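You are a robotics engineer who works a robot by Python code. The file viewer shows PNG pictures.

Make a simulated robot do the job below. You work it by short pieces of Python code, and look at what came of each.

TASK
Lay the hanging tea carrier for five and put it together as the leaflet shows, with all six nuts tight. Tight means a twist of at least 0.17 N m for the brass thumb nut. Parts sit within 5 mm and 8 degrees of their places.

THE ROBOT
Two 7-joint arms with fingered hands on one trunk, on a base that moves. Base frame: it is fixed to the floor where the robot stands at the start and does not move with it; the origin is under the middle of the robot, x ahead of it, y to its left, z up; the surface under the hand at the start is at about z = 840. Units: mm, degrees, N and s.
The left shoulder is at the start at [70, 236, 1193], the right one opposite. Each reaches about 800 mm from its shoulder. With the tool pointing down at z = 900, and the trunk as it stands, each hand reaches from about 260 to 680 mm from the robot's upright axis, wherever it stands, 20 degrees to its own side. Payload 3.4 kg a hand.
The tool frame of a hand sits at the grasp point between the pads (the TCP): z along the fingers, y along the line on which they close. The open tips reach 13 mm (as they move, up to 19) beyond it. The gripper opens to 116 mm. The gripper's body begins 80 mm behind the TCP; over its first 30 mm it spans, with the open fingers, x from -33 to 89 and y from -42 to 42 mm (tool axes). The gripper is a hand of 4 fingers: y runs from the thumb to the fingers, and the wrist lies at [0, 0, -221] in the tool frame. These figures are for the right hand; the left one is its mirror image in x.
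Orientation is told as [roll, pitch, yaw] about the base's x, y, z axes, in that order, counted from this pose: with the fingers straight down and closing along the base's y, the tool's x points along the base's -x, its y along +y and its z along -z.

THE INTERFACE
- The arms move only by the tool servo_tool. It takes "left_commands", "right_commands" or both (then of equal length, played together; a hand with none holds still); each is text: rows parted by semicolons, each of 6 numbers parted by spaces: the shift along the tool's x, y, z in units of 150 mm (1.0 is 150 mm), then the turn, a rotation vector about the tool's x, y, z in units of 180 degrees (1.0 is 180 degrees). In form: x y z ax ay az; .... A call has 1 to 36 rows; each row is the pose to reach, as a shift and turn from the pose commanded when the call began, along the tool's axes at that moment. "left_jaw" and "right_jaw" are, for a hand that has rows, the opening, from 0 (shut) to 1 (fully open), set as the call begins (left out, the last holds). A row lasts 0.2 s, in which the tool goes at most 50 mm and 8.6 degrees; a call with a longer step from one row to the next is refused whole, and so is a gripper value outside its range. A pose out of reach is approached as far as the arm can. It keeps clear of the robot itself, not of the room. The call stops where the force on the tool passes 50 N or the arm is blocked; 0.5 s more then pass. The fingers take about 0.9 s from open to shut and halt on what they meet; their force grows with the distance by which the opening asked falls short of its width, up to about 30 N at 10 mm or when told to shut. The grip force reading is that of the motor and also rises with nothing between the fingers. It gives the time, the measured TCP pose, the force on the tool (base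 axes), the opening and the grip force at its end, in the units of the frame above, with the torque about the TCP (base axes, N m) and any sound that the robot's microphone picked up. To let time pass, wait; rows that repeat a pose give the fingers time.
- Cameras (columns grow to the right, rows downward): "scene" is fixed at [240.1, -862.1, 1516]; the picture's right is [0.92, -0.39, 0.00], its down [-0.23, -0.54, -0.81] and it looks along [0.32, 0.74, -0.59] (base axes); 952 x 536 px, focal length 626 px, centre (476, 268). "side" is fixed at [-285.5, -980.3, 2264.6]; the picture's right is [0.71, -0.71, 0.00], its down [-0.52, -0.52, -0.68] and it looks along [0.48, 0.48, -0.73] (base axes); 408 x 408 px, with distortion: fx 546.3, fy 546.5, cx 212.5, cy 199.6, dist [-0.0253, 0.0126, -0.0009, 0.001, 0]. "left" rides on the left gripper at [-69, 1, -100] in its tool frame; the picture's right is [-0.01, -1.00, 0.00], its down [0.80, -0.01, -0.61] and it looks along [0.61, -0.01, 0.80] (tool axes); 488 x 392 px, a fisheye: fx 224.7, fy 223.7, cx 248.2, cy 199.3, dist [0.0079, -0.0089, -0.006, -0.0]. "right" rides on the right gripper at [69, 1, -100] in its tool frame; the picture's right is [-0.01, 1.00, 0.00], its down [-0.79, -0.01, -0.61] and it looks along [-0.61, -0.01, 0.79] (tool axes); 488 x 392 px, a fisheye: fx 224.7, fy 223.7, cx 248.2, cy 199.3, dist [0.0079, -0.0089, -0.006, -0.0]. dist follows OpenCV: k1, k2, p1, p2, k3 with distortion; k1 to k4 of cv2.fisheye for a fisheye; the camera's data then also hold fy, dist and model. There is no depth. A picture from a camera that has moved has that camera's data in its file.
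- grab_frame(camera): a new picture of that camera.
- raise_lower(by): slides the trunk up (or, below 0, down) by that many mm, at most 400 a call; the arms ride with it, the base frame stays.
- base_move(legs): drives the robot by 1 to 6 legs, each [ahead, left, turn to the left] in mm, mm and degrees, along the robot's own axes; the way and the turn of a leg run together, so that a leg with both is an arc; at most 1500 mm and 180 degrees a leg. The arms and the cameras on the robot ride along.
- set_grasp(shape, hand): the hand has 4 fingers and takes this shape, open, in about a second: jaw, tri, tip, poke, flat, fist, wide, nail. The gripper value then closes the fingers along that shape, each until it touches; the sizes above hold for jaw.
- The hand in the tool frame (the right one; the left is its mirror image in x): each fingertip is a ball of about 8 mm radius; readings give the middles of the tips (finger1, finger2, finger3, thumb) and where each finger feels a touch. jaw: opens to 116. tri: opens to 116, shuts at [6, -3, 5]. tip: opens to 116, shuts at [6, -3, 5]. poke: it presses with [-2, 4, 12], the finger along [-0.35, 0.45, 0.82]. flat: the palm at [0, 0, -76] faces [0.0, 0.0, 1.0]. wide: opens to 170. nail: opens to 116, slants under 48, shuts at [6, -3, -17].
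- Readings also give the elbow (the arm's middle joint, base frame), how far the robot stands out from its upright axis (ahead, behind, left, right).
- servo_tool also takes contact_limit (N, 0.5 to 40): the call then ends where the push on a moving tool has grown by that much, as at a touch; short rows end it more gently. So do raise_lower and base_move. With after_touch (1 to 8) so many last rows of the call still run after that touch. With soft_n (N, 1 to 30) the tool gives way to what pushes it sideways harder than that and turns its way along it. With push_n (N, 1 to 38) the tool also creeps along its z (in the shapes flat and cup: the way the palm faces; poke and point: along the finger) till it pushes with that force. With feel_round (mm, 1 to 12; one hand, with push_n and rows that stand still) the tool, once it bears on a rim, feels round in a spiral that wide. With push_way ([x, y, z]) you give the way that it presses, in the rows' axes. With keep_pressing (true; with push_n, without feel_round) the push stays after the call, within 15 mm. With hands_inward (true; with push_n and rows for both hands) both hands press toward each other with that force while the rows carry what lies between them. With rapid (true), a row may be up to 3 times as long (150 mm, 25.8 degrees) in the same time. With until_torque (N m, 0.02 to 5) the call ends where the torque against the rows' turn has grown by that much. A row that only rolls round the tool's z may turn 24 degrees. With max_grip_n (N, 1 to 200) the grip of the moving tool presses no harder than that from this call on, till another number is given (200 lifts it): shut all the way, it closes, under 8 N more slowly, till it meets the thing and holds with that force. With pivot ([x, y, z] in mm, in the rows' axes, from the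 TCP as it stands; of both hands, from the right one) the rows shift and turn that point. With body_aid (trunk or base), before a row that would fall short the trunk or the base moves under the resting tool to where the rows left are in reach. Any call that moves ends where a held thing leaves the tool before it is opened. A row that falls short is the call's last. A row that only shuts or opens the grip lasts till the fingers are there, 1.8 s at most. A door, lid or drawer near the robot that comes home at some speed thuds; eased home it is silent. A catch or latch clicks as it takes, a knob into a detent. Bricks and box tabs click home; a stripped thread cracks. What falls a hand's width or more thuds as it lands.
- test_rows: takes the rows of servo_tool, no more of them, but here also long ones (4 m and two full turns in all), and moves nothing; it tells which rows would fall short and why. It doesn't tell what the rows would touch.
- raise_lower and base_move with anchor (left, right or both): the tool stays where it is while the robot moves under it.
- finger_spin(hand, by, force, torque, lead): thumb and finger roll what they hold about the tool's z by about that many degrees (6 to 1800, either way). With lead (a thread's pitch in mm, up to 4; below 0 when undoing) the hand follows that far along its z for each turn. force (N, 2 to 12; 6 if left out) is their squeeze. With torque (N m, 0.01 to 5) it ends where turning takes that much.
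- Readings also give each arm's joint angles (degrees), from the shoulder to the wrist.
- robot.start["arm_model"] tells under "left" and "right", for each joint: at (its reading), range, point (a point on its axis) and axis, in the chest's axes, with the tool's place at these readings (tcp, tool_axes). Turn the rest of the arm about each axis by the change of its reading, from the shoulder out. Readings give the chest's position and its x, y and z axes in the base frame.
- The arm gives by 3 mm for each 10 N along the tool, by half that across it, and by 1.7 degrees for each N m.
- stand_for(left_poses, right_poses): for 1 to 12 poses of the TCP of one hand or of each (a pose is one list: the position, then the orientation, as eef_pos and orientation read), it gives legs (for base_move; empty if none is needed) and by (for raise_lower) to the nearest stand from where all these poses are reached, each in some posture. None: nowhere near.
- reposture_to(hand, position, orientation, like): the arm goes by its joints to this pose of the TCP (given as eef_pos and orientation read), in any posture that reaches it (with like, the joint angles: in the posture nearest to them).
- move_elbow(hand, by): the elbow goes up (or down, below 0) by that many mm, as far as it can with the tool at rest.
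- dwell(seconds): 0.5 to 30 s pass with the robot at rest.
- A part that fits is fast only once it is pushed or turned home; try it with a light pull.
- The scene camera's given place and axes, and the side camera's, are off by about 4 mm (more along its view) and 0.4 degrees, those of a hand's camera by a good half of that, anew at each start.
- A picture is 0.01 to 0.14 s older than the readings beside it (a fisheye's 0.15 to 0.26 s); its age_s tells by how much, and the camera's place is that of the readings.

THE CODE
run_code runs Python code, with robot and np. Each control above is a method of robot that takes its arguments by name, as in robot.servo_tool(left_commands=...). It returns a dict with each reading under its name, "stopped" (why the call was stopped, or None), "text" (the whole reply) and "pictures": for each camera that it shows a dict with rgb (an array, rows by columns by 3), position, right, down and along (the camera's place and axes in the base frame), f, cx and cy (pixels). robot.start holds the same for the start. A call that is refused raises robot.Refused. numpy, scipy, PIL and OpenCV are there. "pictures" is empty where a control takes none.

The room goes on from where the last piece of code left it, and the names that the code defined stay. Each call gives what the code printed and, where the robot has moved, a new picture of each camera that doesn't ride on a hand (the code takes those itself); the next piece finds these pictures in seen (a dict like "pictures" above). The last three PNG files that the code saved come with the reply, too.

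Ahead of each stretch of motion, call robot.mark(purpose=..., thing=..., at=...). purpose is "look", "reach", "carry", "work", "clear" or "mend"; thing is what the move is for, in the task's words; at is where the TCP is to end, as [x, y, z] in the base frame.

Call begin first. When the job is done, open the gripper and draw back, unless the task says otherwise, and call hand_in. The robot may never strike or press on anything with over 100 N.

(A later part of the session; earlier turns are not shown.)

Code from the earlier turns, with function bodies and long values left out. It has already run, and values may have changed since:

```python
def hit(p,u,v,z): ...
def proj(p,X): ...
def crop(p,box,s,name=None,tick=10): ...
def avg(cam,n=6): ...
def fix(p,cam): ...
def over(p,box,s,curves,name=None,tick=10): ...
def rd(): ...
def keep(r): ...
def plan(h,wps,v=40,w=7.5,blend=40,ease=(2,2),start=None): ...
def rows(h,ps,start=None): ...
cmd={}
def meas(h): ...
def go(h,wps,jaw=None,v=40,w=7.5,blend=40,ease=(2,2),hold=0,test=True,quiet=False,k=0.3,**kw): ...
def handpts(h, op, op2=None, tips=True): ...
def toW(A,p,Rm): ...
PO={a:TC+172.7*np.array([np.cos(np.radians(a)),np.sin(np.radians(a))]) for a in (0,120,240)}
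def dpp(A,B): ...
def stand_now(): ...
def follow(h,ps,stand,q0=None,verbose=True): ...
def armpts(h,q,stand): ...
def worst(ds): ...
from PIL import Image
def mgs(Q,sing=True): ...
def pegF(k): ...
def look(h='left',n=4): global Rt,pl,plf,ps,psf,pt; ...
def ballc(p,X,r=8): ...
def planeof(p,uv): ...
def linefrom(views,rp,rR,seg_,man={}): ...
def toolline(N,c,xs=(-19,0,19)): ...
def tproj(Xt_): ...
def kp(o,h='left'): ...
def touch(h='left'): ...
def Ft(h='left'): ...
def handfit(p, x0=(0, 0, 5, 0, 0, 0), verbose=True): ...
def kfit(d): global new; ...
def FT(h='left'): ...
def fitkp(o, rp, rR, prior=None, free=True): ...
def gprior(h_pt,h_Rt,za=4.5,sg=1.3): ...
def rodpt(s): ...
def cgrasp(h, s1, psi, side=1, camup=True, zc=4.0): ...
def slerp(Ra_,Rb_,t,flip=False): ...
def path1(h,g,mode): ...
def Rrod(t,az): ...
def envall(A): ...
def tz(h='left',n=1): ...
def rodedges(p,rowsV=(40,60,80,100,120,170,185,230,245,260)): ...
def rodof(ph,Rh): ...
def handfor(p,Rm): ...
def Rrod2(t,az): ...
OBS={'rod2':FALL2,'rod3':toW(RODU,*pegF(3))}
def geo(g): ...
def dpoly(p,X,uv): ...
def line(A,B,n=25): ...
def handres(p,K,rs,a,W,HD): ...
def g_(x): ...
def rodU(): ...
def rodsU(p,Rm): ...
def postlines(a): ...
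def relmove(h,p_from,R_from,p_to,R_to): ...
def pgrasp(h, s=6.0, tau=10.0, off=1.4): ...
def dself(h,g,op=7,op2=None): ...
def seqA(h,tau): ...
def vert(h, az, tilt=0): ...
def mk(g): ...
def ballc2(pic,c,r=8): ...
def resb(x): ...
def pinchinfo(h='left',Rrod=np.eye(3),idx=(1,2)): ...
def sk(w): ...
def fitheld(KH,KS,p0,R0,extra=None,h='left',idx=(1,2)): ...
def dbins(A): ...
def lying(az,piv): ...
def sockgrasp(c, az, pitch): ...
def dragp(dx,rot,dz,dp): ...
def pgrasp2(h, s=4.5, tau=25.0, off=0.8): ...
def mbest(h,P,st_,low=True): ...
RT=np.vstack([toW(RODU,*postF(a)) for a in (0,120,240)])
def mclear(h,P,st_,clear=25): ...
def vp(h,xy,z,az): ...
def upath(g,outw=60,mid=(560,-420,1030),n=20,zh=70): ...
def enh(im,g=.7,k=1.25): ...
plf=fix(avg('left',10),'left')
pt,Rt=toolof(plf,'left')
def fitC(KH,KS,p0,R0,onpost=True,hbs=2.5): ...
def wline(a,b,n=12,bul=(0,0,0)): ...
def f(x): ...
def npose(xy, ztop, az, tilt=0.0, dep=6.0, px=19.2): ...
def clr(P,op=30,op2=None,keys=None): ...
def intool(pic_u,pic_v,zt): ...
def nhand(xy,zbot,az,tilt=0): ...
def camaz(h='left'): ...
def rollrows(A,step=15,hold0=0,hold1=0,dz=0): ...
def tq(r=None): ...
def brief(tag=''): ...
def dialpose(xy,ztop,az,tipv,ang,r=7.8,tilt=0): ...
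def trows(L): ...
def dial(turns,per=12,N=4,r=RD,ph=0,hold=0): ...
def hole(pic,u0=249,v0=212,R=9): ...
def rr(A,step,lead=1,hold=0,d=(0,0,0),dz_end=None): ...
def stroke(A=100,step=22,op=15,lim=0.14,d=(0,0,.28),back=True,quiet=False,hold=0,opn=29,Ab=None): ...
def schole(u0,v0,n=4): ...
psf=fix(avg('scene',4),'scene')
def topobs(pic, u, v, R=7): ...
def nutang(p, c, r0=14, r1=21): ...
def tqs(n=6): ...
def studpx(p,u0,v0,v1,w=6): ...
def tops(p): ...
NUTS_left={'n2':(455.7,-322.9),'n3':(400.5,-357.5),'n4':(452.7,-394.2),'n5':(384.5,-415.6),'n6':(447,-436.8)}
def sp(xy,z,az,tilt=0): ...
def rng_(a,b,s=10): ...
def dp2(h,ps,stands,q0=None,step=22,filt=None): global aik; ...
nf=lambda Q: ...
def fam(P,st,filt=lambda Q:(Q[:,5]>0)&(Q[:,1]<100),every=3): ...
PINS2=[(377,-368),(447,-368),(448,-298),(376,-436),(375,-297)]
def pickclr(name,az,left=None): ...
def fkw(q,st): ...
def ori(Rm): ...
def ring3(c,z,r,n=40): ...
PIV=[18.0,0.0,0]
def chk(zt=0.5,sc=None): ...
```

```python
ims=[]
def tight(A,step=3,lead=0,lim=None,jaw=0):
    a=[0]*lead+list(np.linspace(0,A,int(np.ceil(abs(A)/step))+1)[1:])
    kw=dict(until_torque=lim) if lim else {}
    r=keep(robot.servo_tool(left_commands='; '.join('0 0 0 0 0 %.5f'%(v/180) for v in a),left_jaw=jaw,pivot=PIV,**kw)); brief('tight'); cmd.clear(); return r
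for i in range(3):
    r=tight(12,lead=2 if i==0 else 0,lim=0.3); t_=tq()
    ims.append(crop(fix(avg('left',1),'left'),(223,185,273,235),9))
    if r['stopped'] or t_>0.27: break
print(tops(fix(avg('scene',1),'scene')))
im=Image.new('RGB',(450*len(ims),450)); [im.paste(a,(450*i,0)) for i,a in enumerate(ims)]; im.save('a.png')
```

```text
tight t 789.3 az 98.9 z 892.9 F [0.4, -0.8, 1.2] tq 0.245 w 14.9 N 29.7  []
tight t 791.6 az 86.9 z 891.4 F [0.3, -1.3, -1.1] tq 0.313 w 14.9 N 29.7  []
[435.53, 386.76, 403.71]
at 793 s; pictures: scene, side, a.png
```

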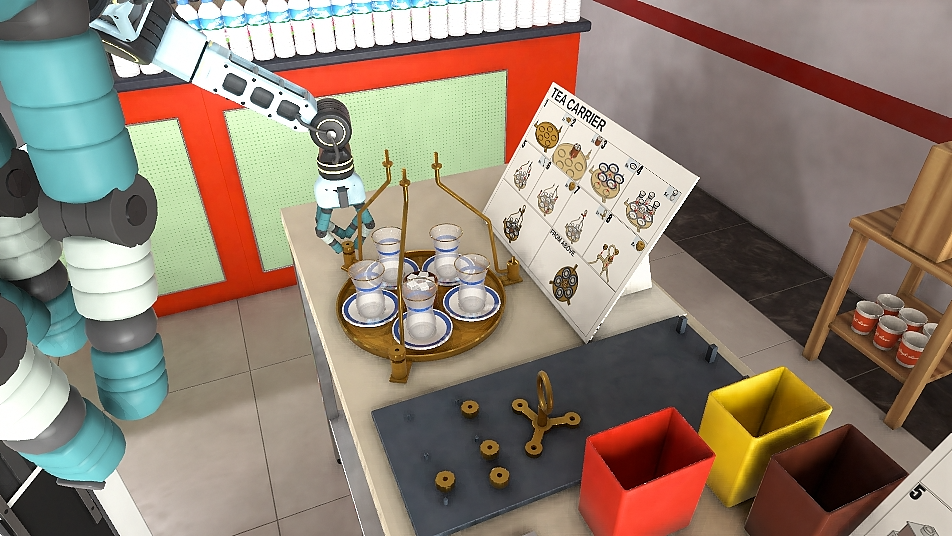

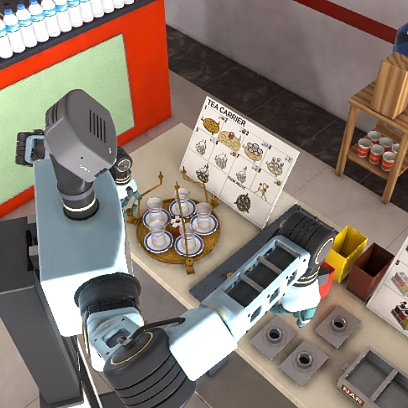

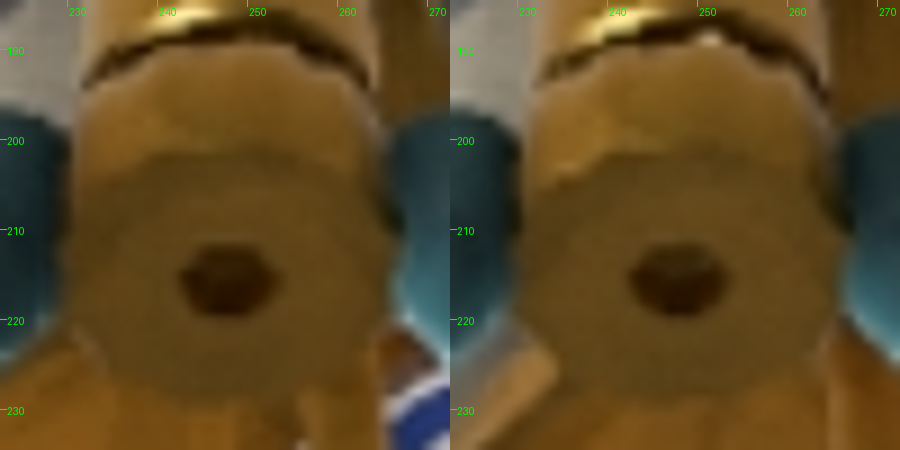

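```python
r=keep(robot.servo_tool(left_commands='; '.join('0 0 0 0 0 %.5f'%(-a/180) for a in [2.5,5,7.5,9,9,9]),pivot=PIV)); brief('back')
def tops(p): return [studpx(p,436,154,160,8),studpx(p,389,152,158,7),studpx(p,406,171,177,8)]
for i in range(3): print(tops(fix(avg('scene',1),'scene')))
tqs(1)
```

```text
back t 796.6 az 95.0 z 892.0 F [0.46, -2.08, -1.01] tq -0.115 w 14.9 N 29.7  []
[435.51, 386.85, 403.67]
[435.52, 387.15, 403.68]
[435.52, 387.27, 403.64]
tq [-0.058] mean -0.058 F [0.14, -2.65, -1.45] w 14.9 29.9 [[-18.9, 3.5, -1.8], [19.6, 16.4, 3.3], [19.1, -15.7, 3.4], [-19.1, -7.0, -0.2]]
at 800 s; pictures: scene, side
```

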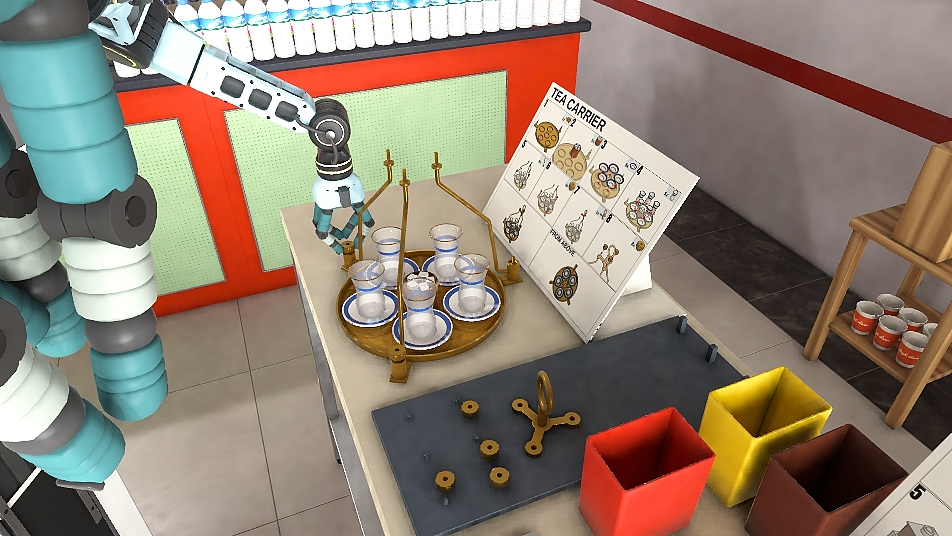

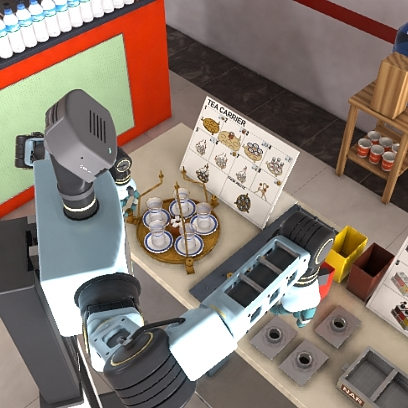

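```python
print(tops(fix(avg('scene',1),'scene')))
r=keep(robot.servo_tool(left_commands='; '.join('0 0 0 0 0 %.5f'%(-a/180) for a in [1.2,2.3,2.3,2.3]),pivot=PIV)); brief('back')
for i in range(8):
    t_=tops(fix(avg('scene',1),'scene')); print(t_)
    if t_[1]>389.7: break
if t_[1]>389.3:
    robot.mark(purpose='clear',thing='brass thumb nut on the left rod',at=meas('left')[0].tolist())
    r=keep(robot.servo_tool(left_commands='0 0 0 0 0 0; 0 0 0 0 0 0',left_jaw=34/116)); brief('open'); look('left',3); print(tops(psf))
    over(psf,(370,135,460,225),10,[np.array([[*c,1080],[*c,1110]]) for c in ((518.8,-56.2),(456.4,-20.2),(456.4,-92.2))],'a.png')
```

```text
[435.5, 387.73, 403.56]
back t 803.6 az 97.4 z 892.0 F [1.03, -0.83, -0.86] tq -0.086 w 14.8 N 30.6  []
[435.52, 388.24, 403.56]
[435.52, 388.39, 403.58]
[435.51, 388.44, 403.56]
[435.53, 388.65, 403.55]
[435.53, 388.72, 403.55]
[435.52, 388.81, 403.52]
[435.52, 388.81, 403.53]
[435.53, 389.01, 403.54]
at 809 s; pictures: scene, side
```

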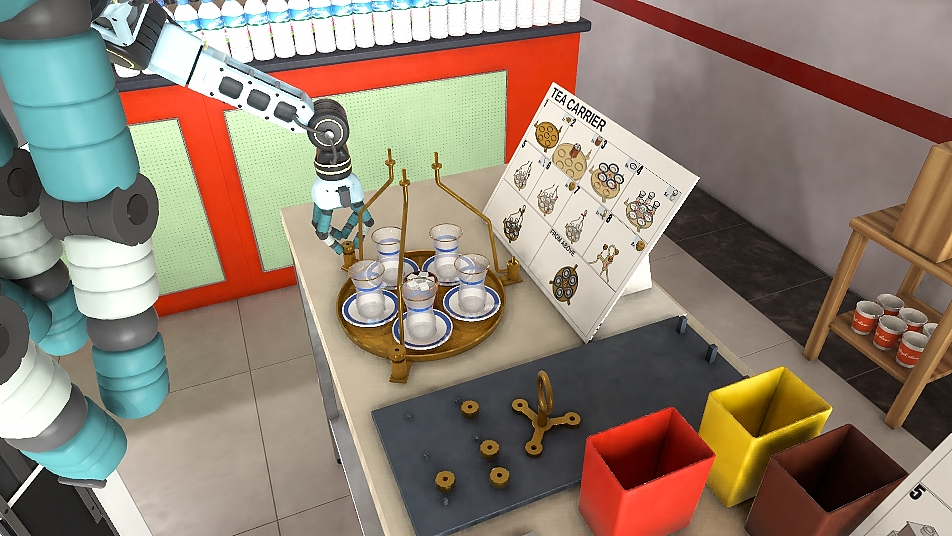

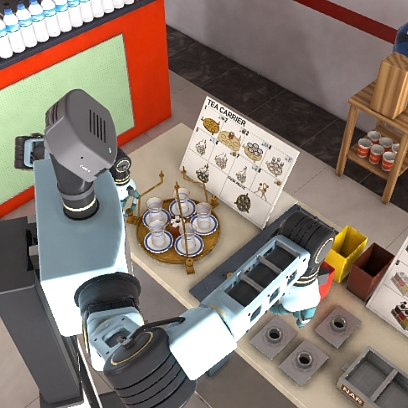

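```python
robot.mark(purpose='clear',thing='brass thumb nut on the left rod',at=meas('left')[0].tolist())
r=keep(robot.servo_tool(left_commands='0 0 0 0 0 0; 0 0 0 0 0 0',left_jaw=34/116)); brief('open'); cmd.clear(); look('left',3); print(tops(psf))
over(psf,(370,135,460,225),10,[np.array([[*c,1080],[*c,1110]]) for c in ((518.8,-56.2),(456.4,-20.2),(456.4,-92.2))],'a.png')
NUTS_left.pop('n3'); st=stand_now(); print(st)
for k in NUTS_left: print(k,{a:round(pickclr(k,a)) for a in range(-165,181,15) if pickclr(k,a)>2})
for a in (55,50,45,40,30,0,-30,-40,-45,-50,-55):
    print(a,[{k:round(v) for k,v in clr(sp(PO[0],891.5,a,t),29).items() if k in('leaf','glass','rod3')} for t in (0,5)])
crop(plf,(0,0,488,392),2,'b.png',tick=40)
```

```text
open t 811.2 az 97.4 z 891.7 F [0.56, -0.1, -0.26] tq -0.04 w 34.7 N 0.1  []
[435.52, 389.06, 403.51]
(-12.7, -283.4, -29.9, 1424.6)
n2 {-45: 4, -30: 5, 45: 2, 60: 8, 75: 4, 135: 3, 150: 7, 165: 4}
n4 {135: 4}
n5 {-165: 4, -150: 8, -135: 6, -120: 4, -105: 4, -90: 6, -75: 8, -60: 3, 30: 6, 45: 6}
n6 {-150: 6, -135: 14, -120: 19, -105: 21, -90: 23, -75: 19, -60: 14, -45: 7, 15: 3, 150: 3}
55 [{'leaf': 4, 'glass': 28, 'rod3': 5}, {'leaf': 7, 'glass': 27, 'rod3': 1}]
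50 [{'leaf': 4, 'glass': 29, 'rod3': 7}, {'leaf': 7, 'glass': 28, 'rod3': 4}]
45 [{'leaf': 4, 'glass': 31, 'rod3': 9}, {'leaf': 8, 'glass': 30, 'rod3': 7}]
40 [{'leaf': 5, 'glass': 34, 'rod3': 10}, {'leaf': 7, 'glass': 32, 'rod3': 9}]
30 [{'leaf': 5, 'glass': 40, 'rod3': 10}, {'leaf': 7, 'glass': 38, 'rod3': 10}]
0 [{'leaf': 4, 'glass': 64, 'rod3': 10}, {'leaf': 12, 'glass': 60, 'rod3': 7}]
-30 [{'leaf': 5, 'glass': 40, 'rod3': 10}, {'leaf': 7, 'glass': 37, 'rod3': 10}]
-40 [{'leaf': 5, 'glass': 33, 'rod3': 10}, {'leaf': 7, 'glass': 32, 'rod3': 9}]
-45 [{'leaf': 5, 'glass': 31, 'rod3': 9}, {'leaf': 8, 'glass': 29, 'rod3': 7}]
-50 [{'leaf': 4, 'glass': 29, 'rod3': 7}, {'leaf': 7, 'glass': 28, 'rod3': 4}]
-55 [{'leaf': 4, 'glass': 28, 'rod3': 5}, {'leaf': 7, 'glass': 27, 'rod3': 1}]
at 811 s; pictures: scene, side, a.png, b.png
```

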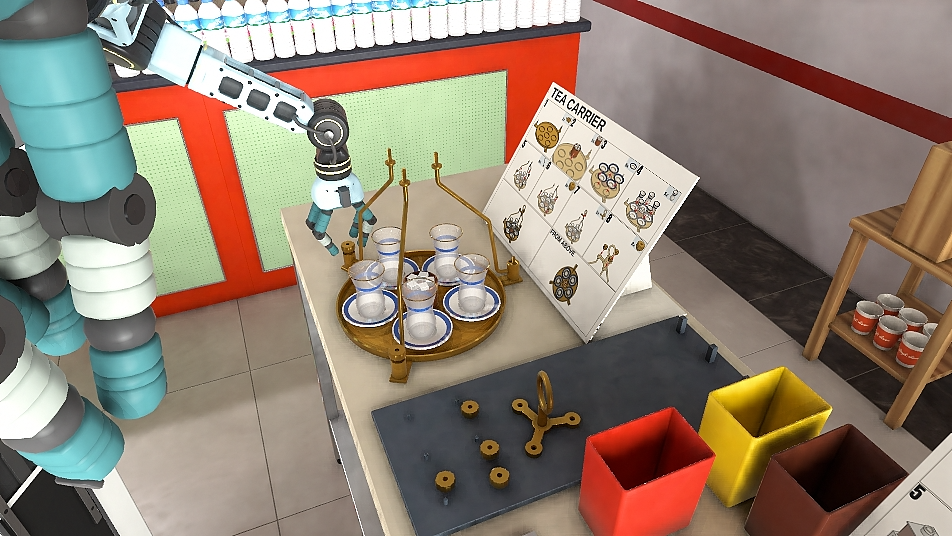

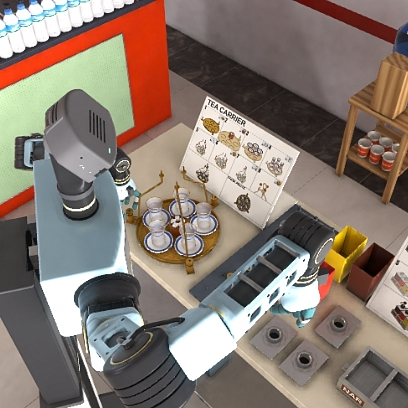

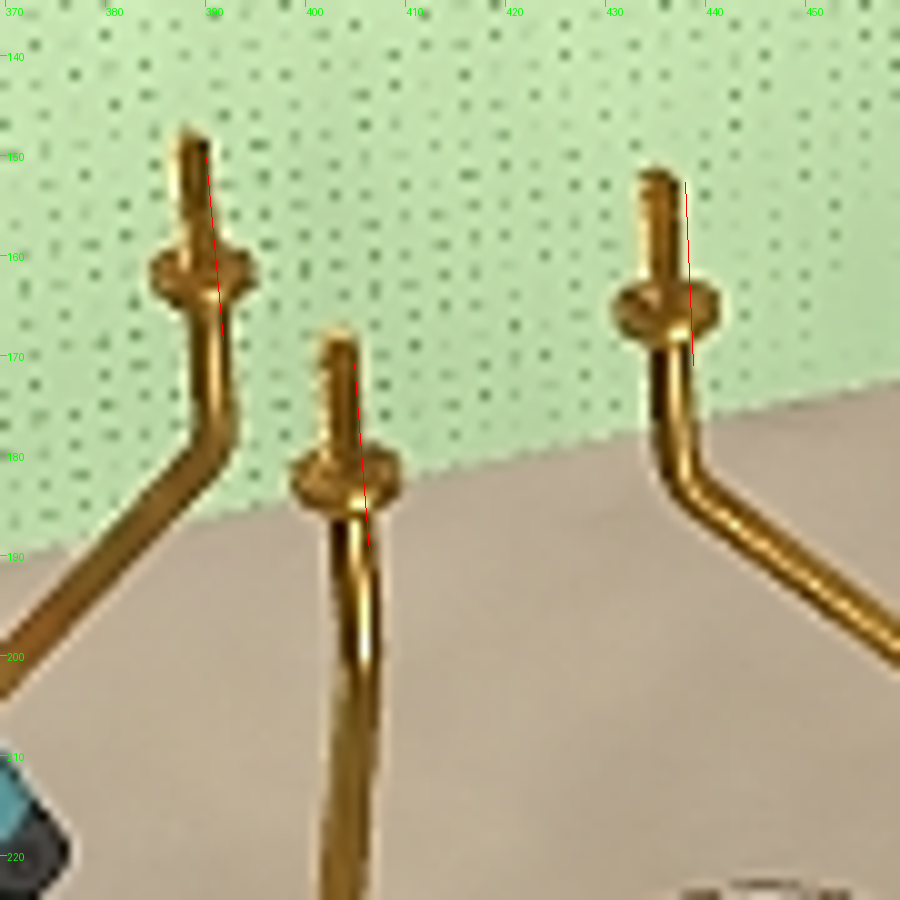

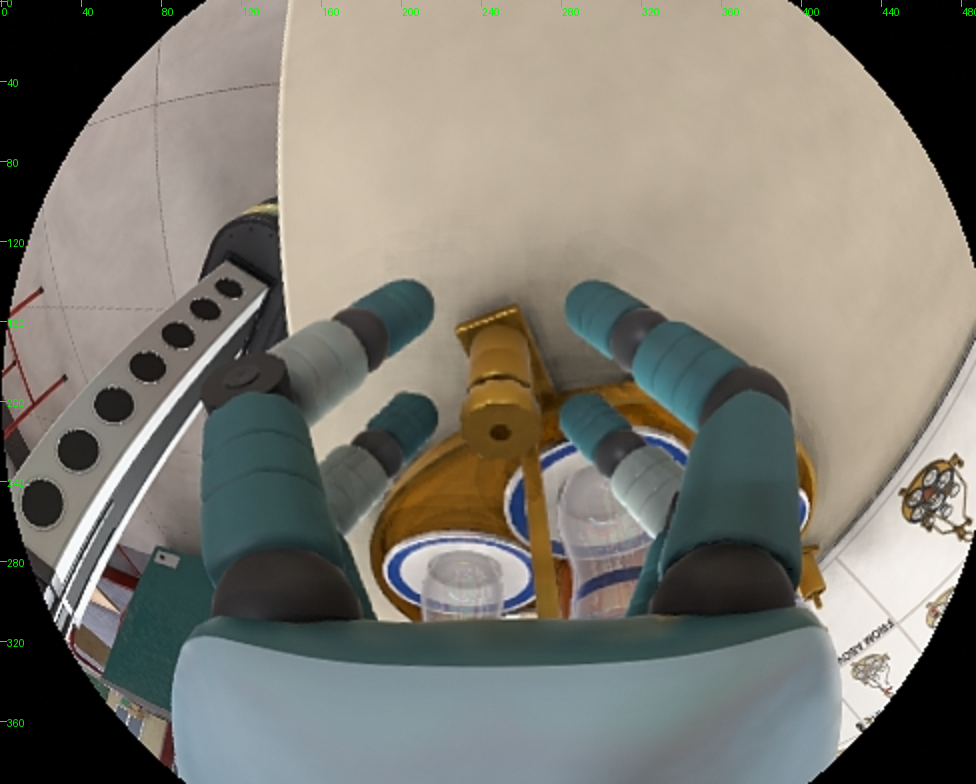

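```python
L=lambda y,z:[682+0.563*(z-840),y,z]
cv=[np.array([L(y,840) for y in np.linspace(-263,161,30)]),np.array([L(-263,z) for z in np.linspace(840,1103,20)]),np.array([L(161,z) for z in np.linspace(840,1103,20)]),np.array([[*PO[0],844],[*PO[0],888.5]])]
over(psf,(470,190,630,360),6,cv,'a.png',tick=20)
over(plf,(360,190,488,340),7,cv,'b.png',tick=20)
for cz in (1290,1330,1360):
    print(cz); fam(sp(PO[0],892,-48),(st[0],st[1],st[2],cz))
fam(sp(NUTS_left['n2'],865,60),st)
```

```text
1290
   sw -60.0 [  28.   36.    5.   60. -152.   95. -129.] m 12 elbow [ 359.  -36. 1110.] clr -43
   sw -45.0 [  28.   44.   -8.   60. -138.   91. -123.] m 24 elbow [ 363.  -10. 1128.] clr -34
   sw -30.0 [  32.   51.  -23.   60. -125.   86. -119.] m 29 elbow [ 370.    9. 1151.] clr -19
   sw -15.0 [  39.   58.  -41.   60. -112.   80. -115.] m 35 elbow [ 378.   22. 1178.] clr -4
   sw 0.0 [  52.   63.  -65.   60. -100.   73. -113.] m 32 elbow [ 388.   27. 1208.] clr 9
   sw 15.0 [  69.   64.  -94.   60.  -86.   66. -113.] m 31 elbow [ 399.   24. 1237.] clr 20
   sw 30.0 [  86.   62. -121.   60.  -73.   59. -114.] m 26 elbow [ 409.   13. 1264.] clr 30
   sw 45.0 [  97.   56. -144.   60.  -57.   52. -118.] m 3 elbow [ 419.   -5. 1287.] clr 38
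1330
   sw -60.0 [  29.   34.    4.   52. -153.   88. -131.] m 11 elbow [ 360.  -45. 1148.] clr -29
   sw -45.0 [  30.   41.  -10.   52. -139.   85. -126.] m 25 elbow [ 365.  -23. 1163.] clr -21
   sw -30.0 [  33.   48.  -25.   52. -126.   80. -121.] m 30 elbow [ 372.   -6. 1182.] clr -10
   sw -15.0 [  39.   54.  -43.   52. -113.   75. -118.] m 30 elbow [ 380.    5. 1204.] clr 2
   sw 0.0 [  49.   58.  -65.   52. -100.   69. -116.] m 30 elbow [ 390.    9. 1228.] clr 14
   sw 15.0 [  62.   59.  -89.   52.  -87.   63. -116.] m 30 elbow [ 401.    7. 1253.] clr 24
   sw 30.0 [  75.   58. -114.   52.  -72.   56. -117.] m 30 elbow [ 412.   -2. 1275.] clr 33
   sw 45.0 [  85.   54. -135.   52.  -57.   51. -121.] m 12 elbow [ 421.  -18. 1294.] clr 41
1360
   sw -60.0 [  31.   33.    2.   44. -153.   82. -133.] m 11 elbow [ 365.  -54. 1180.] clr -14
   sw -45.0 [  32.   39.  -12.   44. -140.   79. -128.] m 22 elbow [ 369.  -36. 1192.] clr -9
   sw -30.0 [  35.   45.  -28.   44. -127.   75. -124.] m 22 elbow [ 376.  -22. 1207.] clr -1
   sw -15.0 [  40.   49.  -45.   44. -113.   71. -121.] m 22 elbow [ 384.  -13. 1225.] clr 9
   sw 0.0 [  48.   53.  -65.   44. -100.   66. -120.] m 22 elbow [ 393.  -10. 1244.] clr 18
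   sw 15.0 [  57.   54.  -87.   44.  -86.   60. -120.] m 22 elbow [ 402.  -12. 1263.] clr 26
   sw 30.0 [  67.   53. -109.   44.  -71.   55. -121.] m 22 elbow [ 412.  -19. 1281.] clr 34
   sw 45.0 [  76.   50. -129.   44.  -56.   50. -124.] m 18 elbow [ 421.  -31. 1297.] clr 41
   sw -60.0 [  12.   18.  -27.   75. -158.   79.   20.] m 6 elbow [ 270.  -89. 1172.] clr 88
   sw -45.0 [  18.   26.  -41.   75. -148.   75.   28.] m 16 elbow [ 302.  -71. 1189.] clr 71
   sw -30.0 [  26.   32.  -57.   75. -138.   69.   35.] m 26 elbow [ 333.  -62. 1212.] clr 61
   sw -15.0 [  36.   36.  -74.   75. -128.   63.   42.] m 36 elbow [ 363.  -63. 1239.] clr 60
   sw 0.0 [  48.   38.  -93.   75. -119.   56.   47.] m 45 elbow [ 388.  -74. 1268.] clr 70
   sw 15.0 [  60.   36. -111.   75. -109.   48.   52.] m 36 elbow [ 408.  -93. 1297.] clr 86
   sw 30.0 [  70.   31. -128.   75.  -99.   40.   55.] m 19 elbow [ 421. -120. 1324.] clr 105
   sw 45.0 [  78.   24. -143.   75.  -88.   31.   56.] m 4 elbow [ 426. -152. 1347.] clr 123
at 811 s; pictures: a.png, b.png
```

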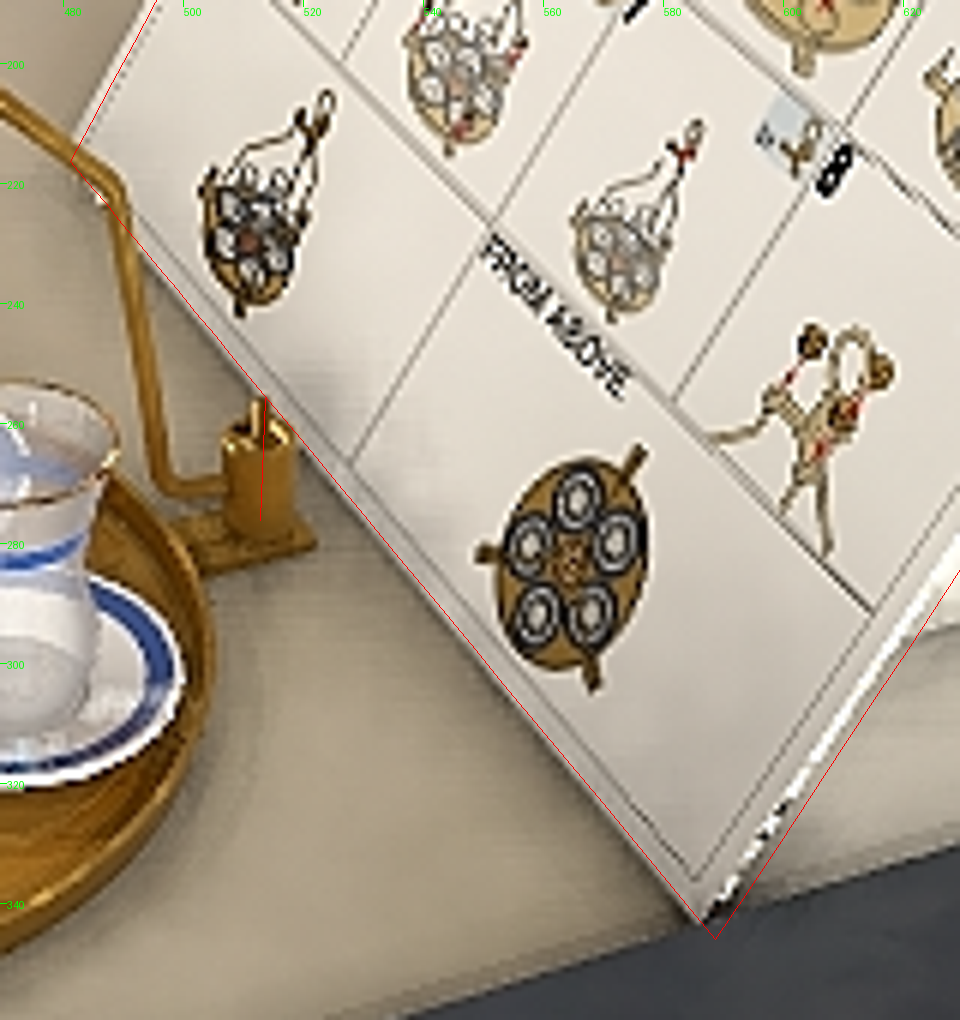

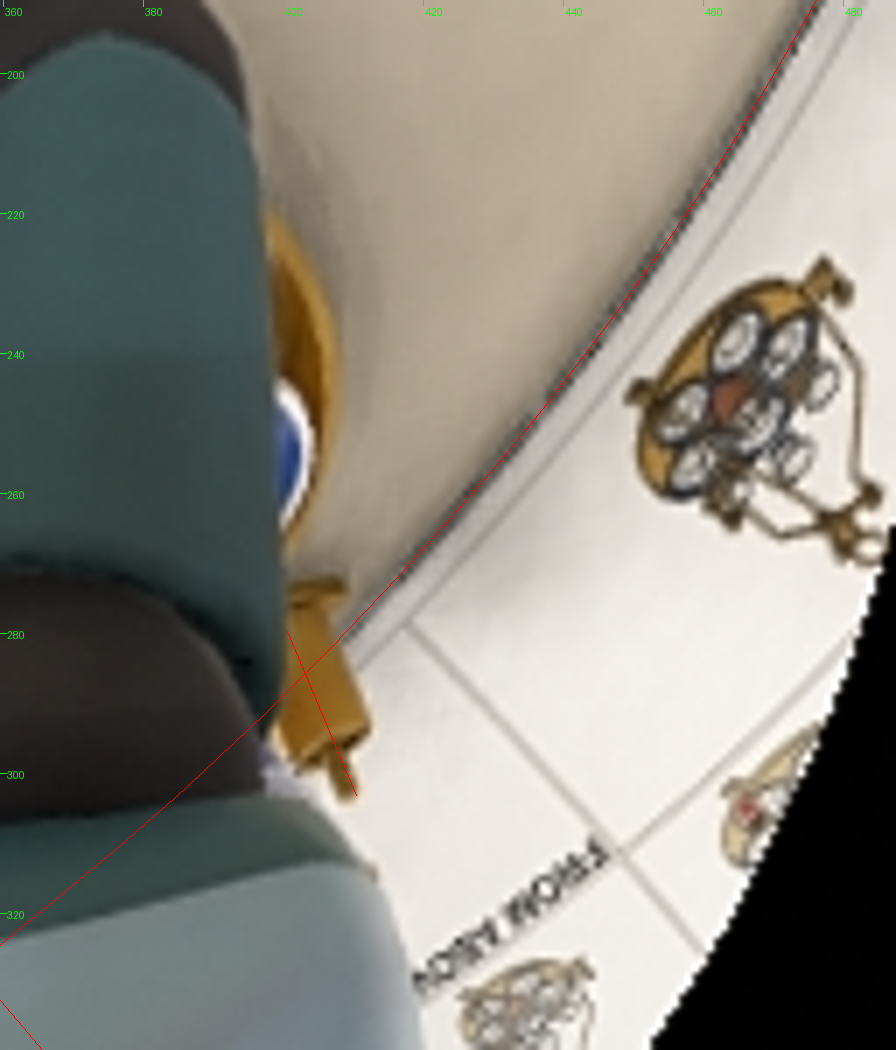

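```python
p0,R0=meas('left')
TILT=4
Pk=sp(NUTS_left['n2'],930,60,TILT)
wps=[(p0+[-3,5,30],R0),(np.array([315,90,965.]),vert('left',97)),(np.array([285,-90,985.]),vert('left',85)),(np.array([320,-290,975.]),vert('left',72,2)),Pk]
def pathchk(wps,op=34,op2=None,st=None,v=45,blend=60,q0=None,start=None,extra=None):
    st=st or stand_now(); ps=plan('left',wps,v=v,blend=blend,start=start); A0=handpts('left',op,op2)
    qs=follow('left',ps,st,q0=q0,verbose=False)
    print(len(ps),'rows',worst([envall(toW(A0,*P)) for P in ps]),'arm',round(min(dpp(armpts('left',q,st),RT) for q,e in qs)),'err',round(max(e for q,e in qs),1),'margin',round(mgs(np.array([q for q,e in qs])).min()),qs[-1][0].round())
    print(robot.test_rows(left_commands=rows('left',ps[:36]))['text'][:300] if start is None else ''); return ps,qs
_=pathchk(wps)
```

```text
16 rows {'leaf': 201, 'glass': 37, 'bins': 138, 'table': 49, 'spider': 30, 'rod3': 158, 'rod1': 21, 'rod2': 62} arm 91 err 0.0 margin 2 [  13.   24.  -32.   90. -156.   91.   28.]
every row is in reach
left fingertips at the last pose, as now bent (base frame): [[453.0, -278.0, 928.0], [435.0, -311.0, 925.0], [478.0, -336.0, 925.0], [497.0, -303.0, 927.0]]
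at 811 s; pictures: scene, side
```

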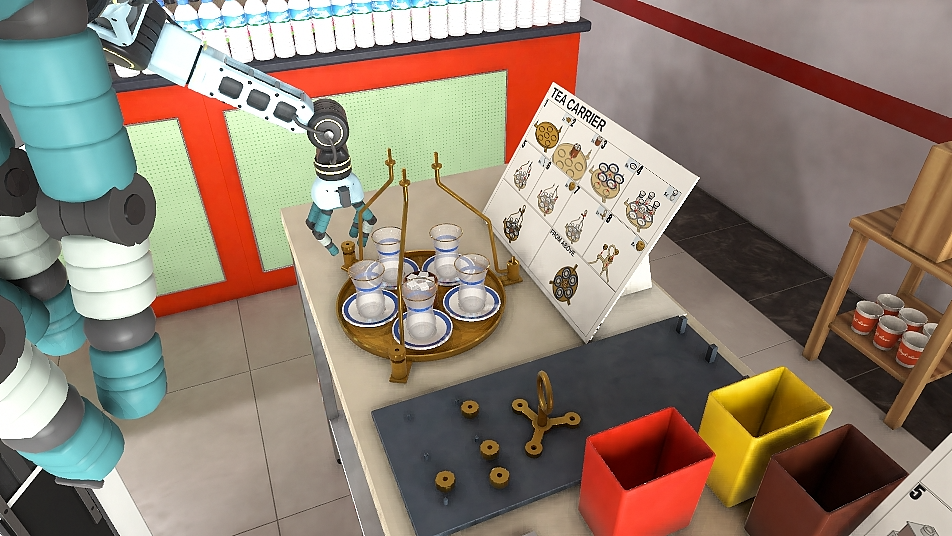

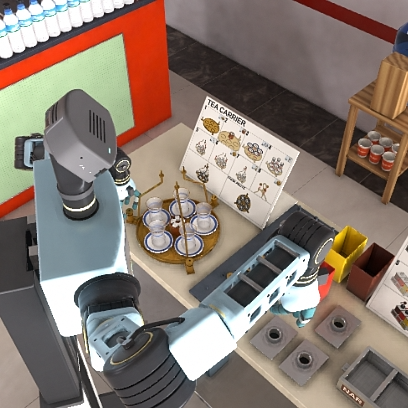

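```python
OBS['nutB']=np.array([[*PO[120],z,13] for z in (860,870,882)]); OBS['nutC']=np.array([[*PO[240],z,13] for z in (860,870,882)])
wps=[(p0+[-4,7,50],R0),(np.array([315,90,970.]),vert('left',97)),(np.array([290,-90,985.]),vert('left',85)),(np.array([325,-290,975.]),vert('left',72,2)),Pk]
ps,qs=pathchk(wps,v=42,blend=45)
robot.mark(purpose='reach',thing='brass thumb nut',at=sp(NUTS_left['n2'],865,60,TILT)[0].tolist())
go('left',wps,v=42,blend=45,hold=2)
look('left',3); u=proj(plf,np.array([[*NUTS_left['n2'],864]]))[0]; h_=hole(plf,*u,8); print(u,h_); n=hit(plf,h_[0],h_[1],864); print(n,pt,meas('left')[0],rd()['left_elbow'])
over(plf,(124,100,372,300),4,[np.array([[*v,864]]) for v in NUTS_left.values()]+[np.array([[*v,857]]) for v in PINS2],'a.png',tick=20)
```

```text
18 rows {'leaf': 201, 'glass': 37, 'bins': 138, 'table': 48, 'spider': 30, 'rod3': 157, 'rod1': 21, 'rod2': 56, 'nutB': 9, 'nutC': 71} arm 91 err 0.0 margin 2 [  14.   24.  -32.   90. -156.   91.   28.]
every row is in reach
left fingertips at the last pose, as now bent (base frame): [[453.0, -278.0, 928.0], [435.0, -311.0, 925.0], [478.0, -336.0, 925.0], [497.0, -303.0, 927.0]]
t 815.8  | pos [466.9, -306.8, 933.5] ori [-0.1, -4.1, 60.3] F [0.3, 0.0, 0.1] T [0.0, 0.02, 0.01] w 34.7 grip 0.1 q [  20.   33.  -44.   91. -146.   87.   37.]
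      left_mean force: [0.13, -0.06, -0.18]
[246.50301801 170.41257693] (np.float64(246.65280665280665), np.float64(168.18433818433817), np.int64(41))
[ 456.83103393 -321.14982927  864.        ] [ 467.59054559 -305.25084288  931.31212545] [ 466.9 -306.8  933.5] [324.2, -47.5, 1203.8]
at 816 s; pictures: scene, side, a.png
```

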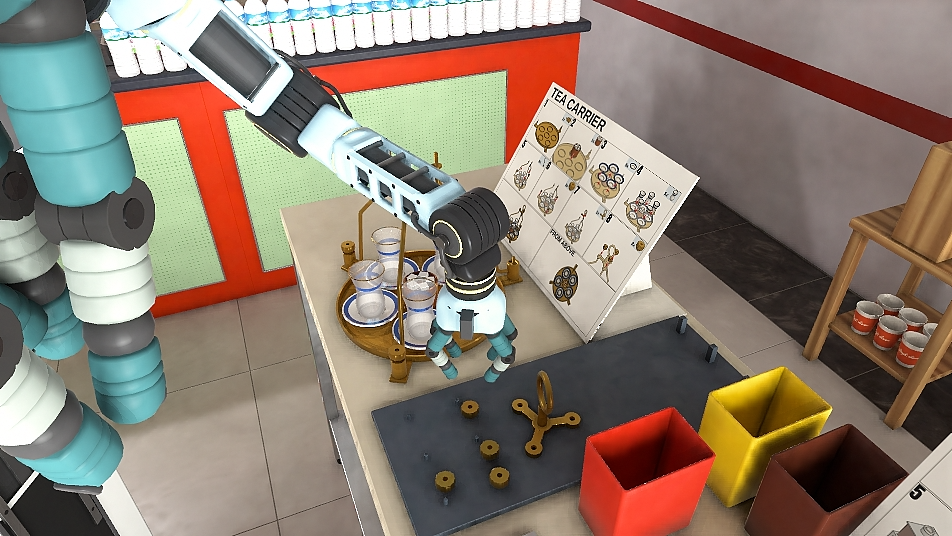

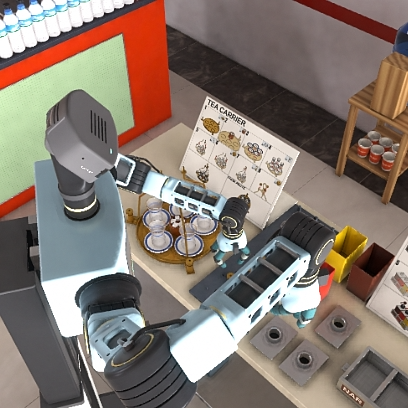

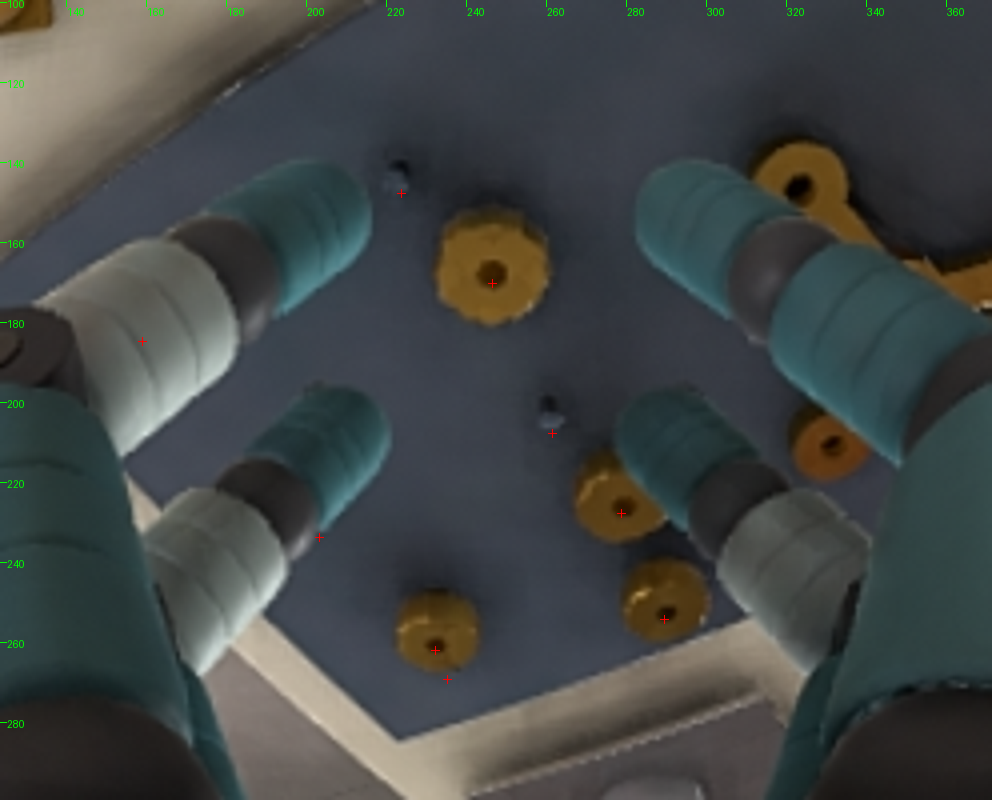

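```python
off=meas('left')[0]-pt
P=sp(n[:2]+off[:2],865.3,60,TILT); P=(P[0]-P[1]@[0.5,0,0],P[1])
go('left',[P],v=22,ease=(1,3),hold=2)
look('left',2); h_=hole(plf,249,213); print(h_,intool(h_[0],h_[1],0.8),pt)
crop(plf,(174,140,324,270),6,'a.png',tick=20)
```

```text
t 817.5  | pos [464.2, -306.8, 865.9] ori [0.2, -4.1, 59.7] F [0.2, -0.1, 0.5] T [-0.1, -0.06, 0.01] w 34.7 grip 0.0 q [  20.   28.  -48.   76. -148.   76.   34.]
      left_mean force: [0.42, -0.11, 0.45] / left_touch: [-, -, [23.8, -27.2, 14.5], -]
(np.float64(248.84081491712706), np.float64(215.83275782688767), np.int64(72)) [19.48698451  0.21591232  0.8       ] [ 465.20541057 -305.8590087   865.11126407]
at 818 s; pictures: scene, side, a.png
```

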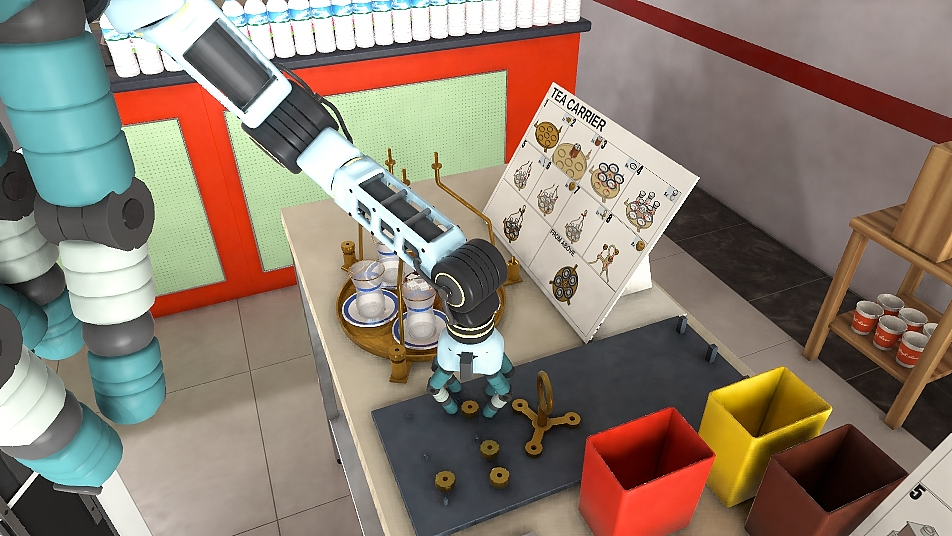

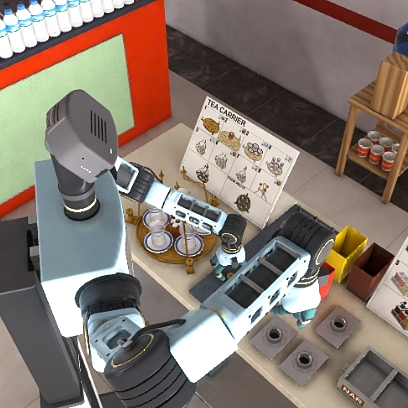

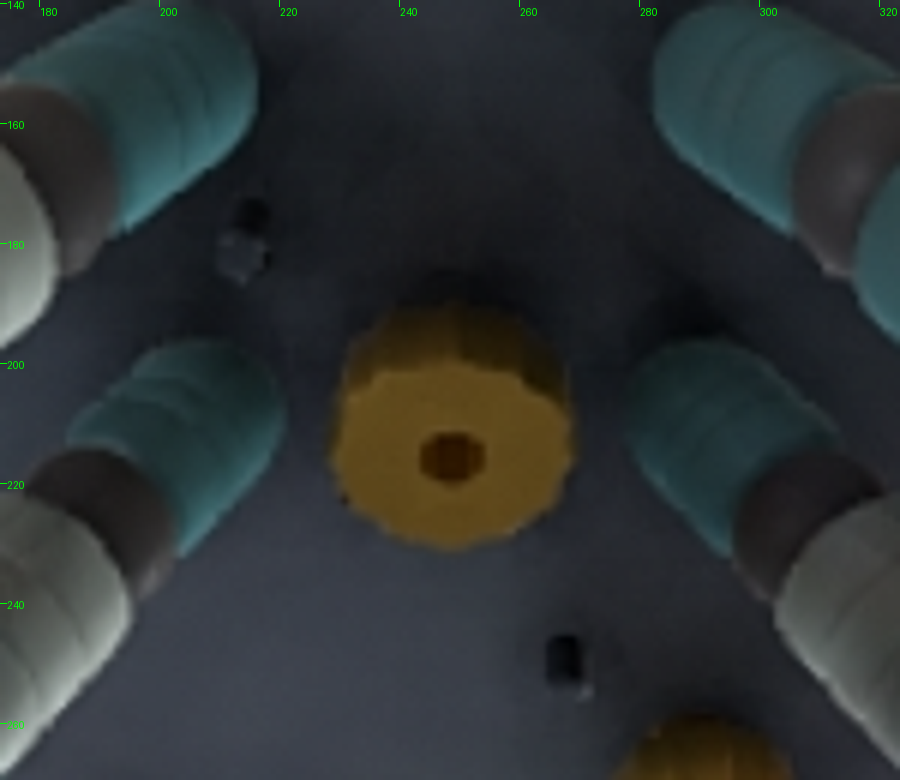

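```python
r=keep(robot.servo_tool(left_commands='; '.join(['0 0 %.5f 0 0 0'%(-0.7/150)]*3),left_jaw=10/116,max_grip_n=200)); brief('grip'); cmd.clear()
p,Rm=meas('left'); PA=sp(PO[0],1012,40,TILT)
wps=[(p+[0,0,50],Rm),(np.array([520,-285,1000.]),vert('left',55,TILT)),(np.array([655,-170,1025.]),vert('left',45,TILT)),PA]
ps,qs=pathchk(wps,op=2,op2=23,v=40,blend=50)
if min(dpp(armpts('left',q,stand_now()),RT) for q,e in qs)>35:
    robot.mark(purpose='carry',thing='brass thumb nut',at=sp(PO[0],897,40,TILT)[0].tolist())
    go('left',wps,v=40,blend=50,ease=(3,2),hold=2); print(rd()['left_elbow'],rd()['chest position'])
    look('left',2); h_=hole(plf,249,214); print(h_,intool(h_[0],h_[1],0.3))
    over(plf,(124,60,372,300),4,[np.array([[*PO[0],876],[*PO[0],888.5]])]+cv[:1],'a.png',tick=20)
    fam(PA,stand_now())
```

```text
grip t 823.1 az 59.7 z 865.6 F [-0.58, 0.22, 0.13] tq 0.011 w 16.0 N 18.5  []
14 rows {'leaf': 69, 'glass': 85, 'bins': 141, 'table': 20, 'spider': 12, 'rod3': 37, 'rod1': 146, 'rod2': 67, 'nutB': 276, 'nutC': 59} arm 74 err 0.0 margin 16 [  30.   57.  -31.   62. -120.   78.  -28.]
every row is in reach
left fingertips at the last pose, as now bent (base frame): [[675.0, -29.0, 1016.0], [638.0, -44.0, 1008.0], [659.0, -69.0, 1008.0], [682.0, -37.0, 1014.0]]
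t 829.4  | pos [662.5, -43.8, 1014.8] ori [0.0, -3.8, 40.4] F [0.1, -0.2, 0.1] T [-0.03, 0.0, 0.01] w 16.0 grip 18.7 q [  29.   58.  -31.   63. -119.   78.  -27.]
      left_mean force: [0.08, 0.08, -0.64] / left_touch: [-, [18.5, 11.0, 4.2], [19.2, -12.1, 4.2], -]
[362.4, 30.9, 1299.9] [-9.0, -285.5, 1425.6]
(np.float64(249.37284137814842), np.float64(217.02602982057113), np.int64(70)) [19.98498534 -0.09893334  0.3       ]
   sw -60.0 [  24.   36.    9.   62. -155.   91.  -43.] m 9 elbow [ 348.  -30. 1237.] clr 76
   sw -45.0 [  23.   44.   -3.   62. -142.   88.  -37.] m 22 elbow [ 352.   -3. 1255.] clr 85
   sw -30.0 [  26.   52.  -18.   62. -129.   83.  -32.] m 32 elbow [ 359.   17. 1279.] clr 96
   sw -15.0 [  32.   59.  -36.   62. -117.   76.  -28.] m 36 elbow [ 368.   31. 1306.] clr 107
   sw 0.0 [  45.   64.  -59.   62. -105.   70.  -25.] m 31 elbow [ 379.   37. 1336.] clr 116
   sw 15.0 [ 63.  67. -89.  62. -92.  62. -24.] m 28 elbow [ 391.   34. 1366.] clr 123
   sw 30.0 [  83.   65. -119.   62.  -78.   55.  -24.] m 28 elbow [ 404.   23. 1394.] clr 129
   sw 45.0 [  95.   59. -143.   62.  -63.   48.  -27.] m 4 elbow [ 415.    5. 1418.] clr 132
at 832 s; pictures: scene, side, a.png
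```

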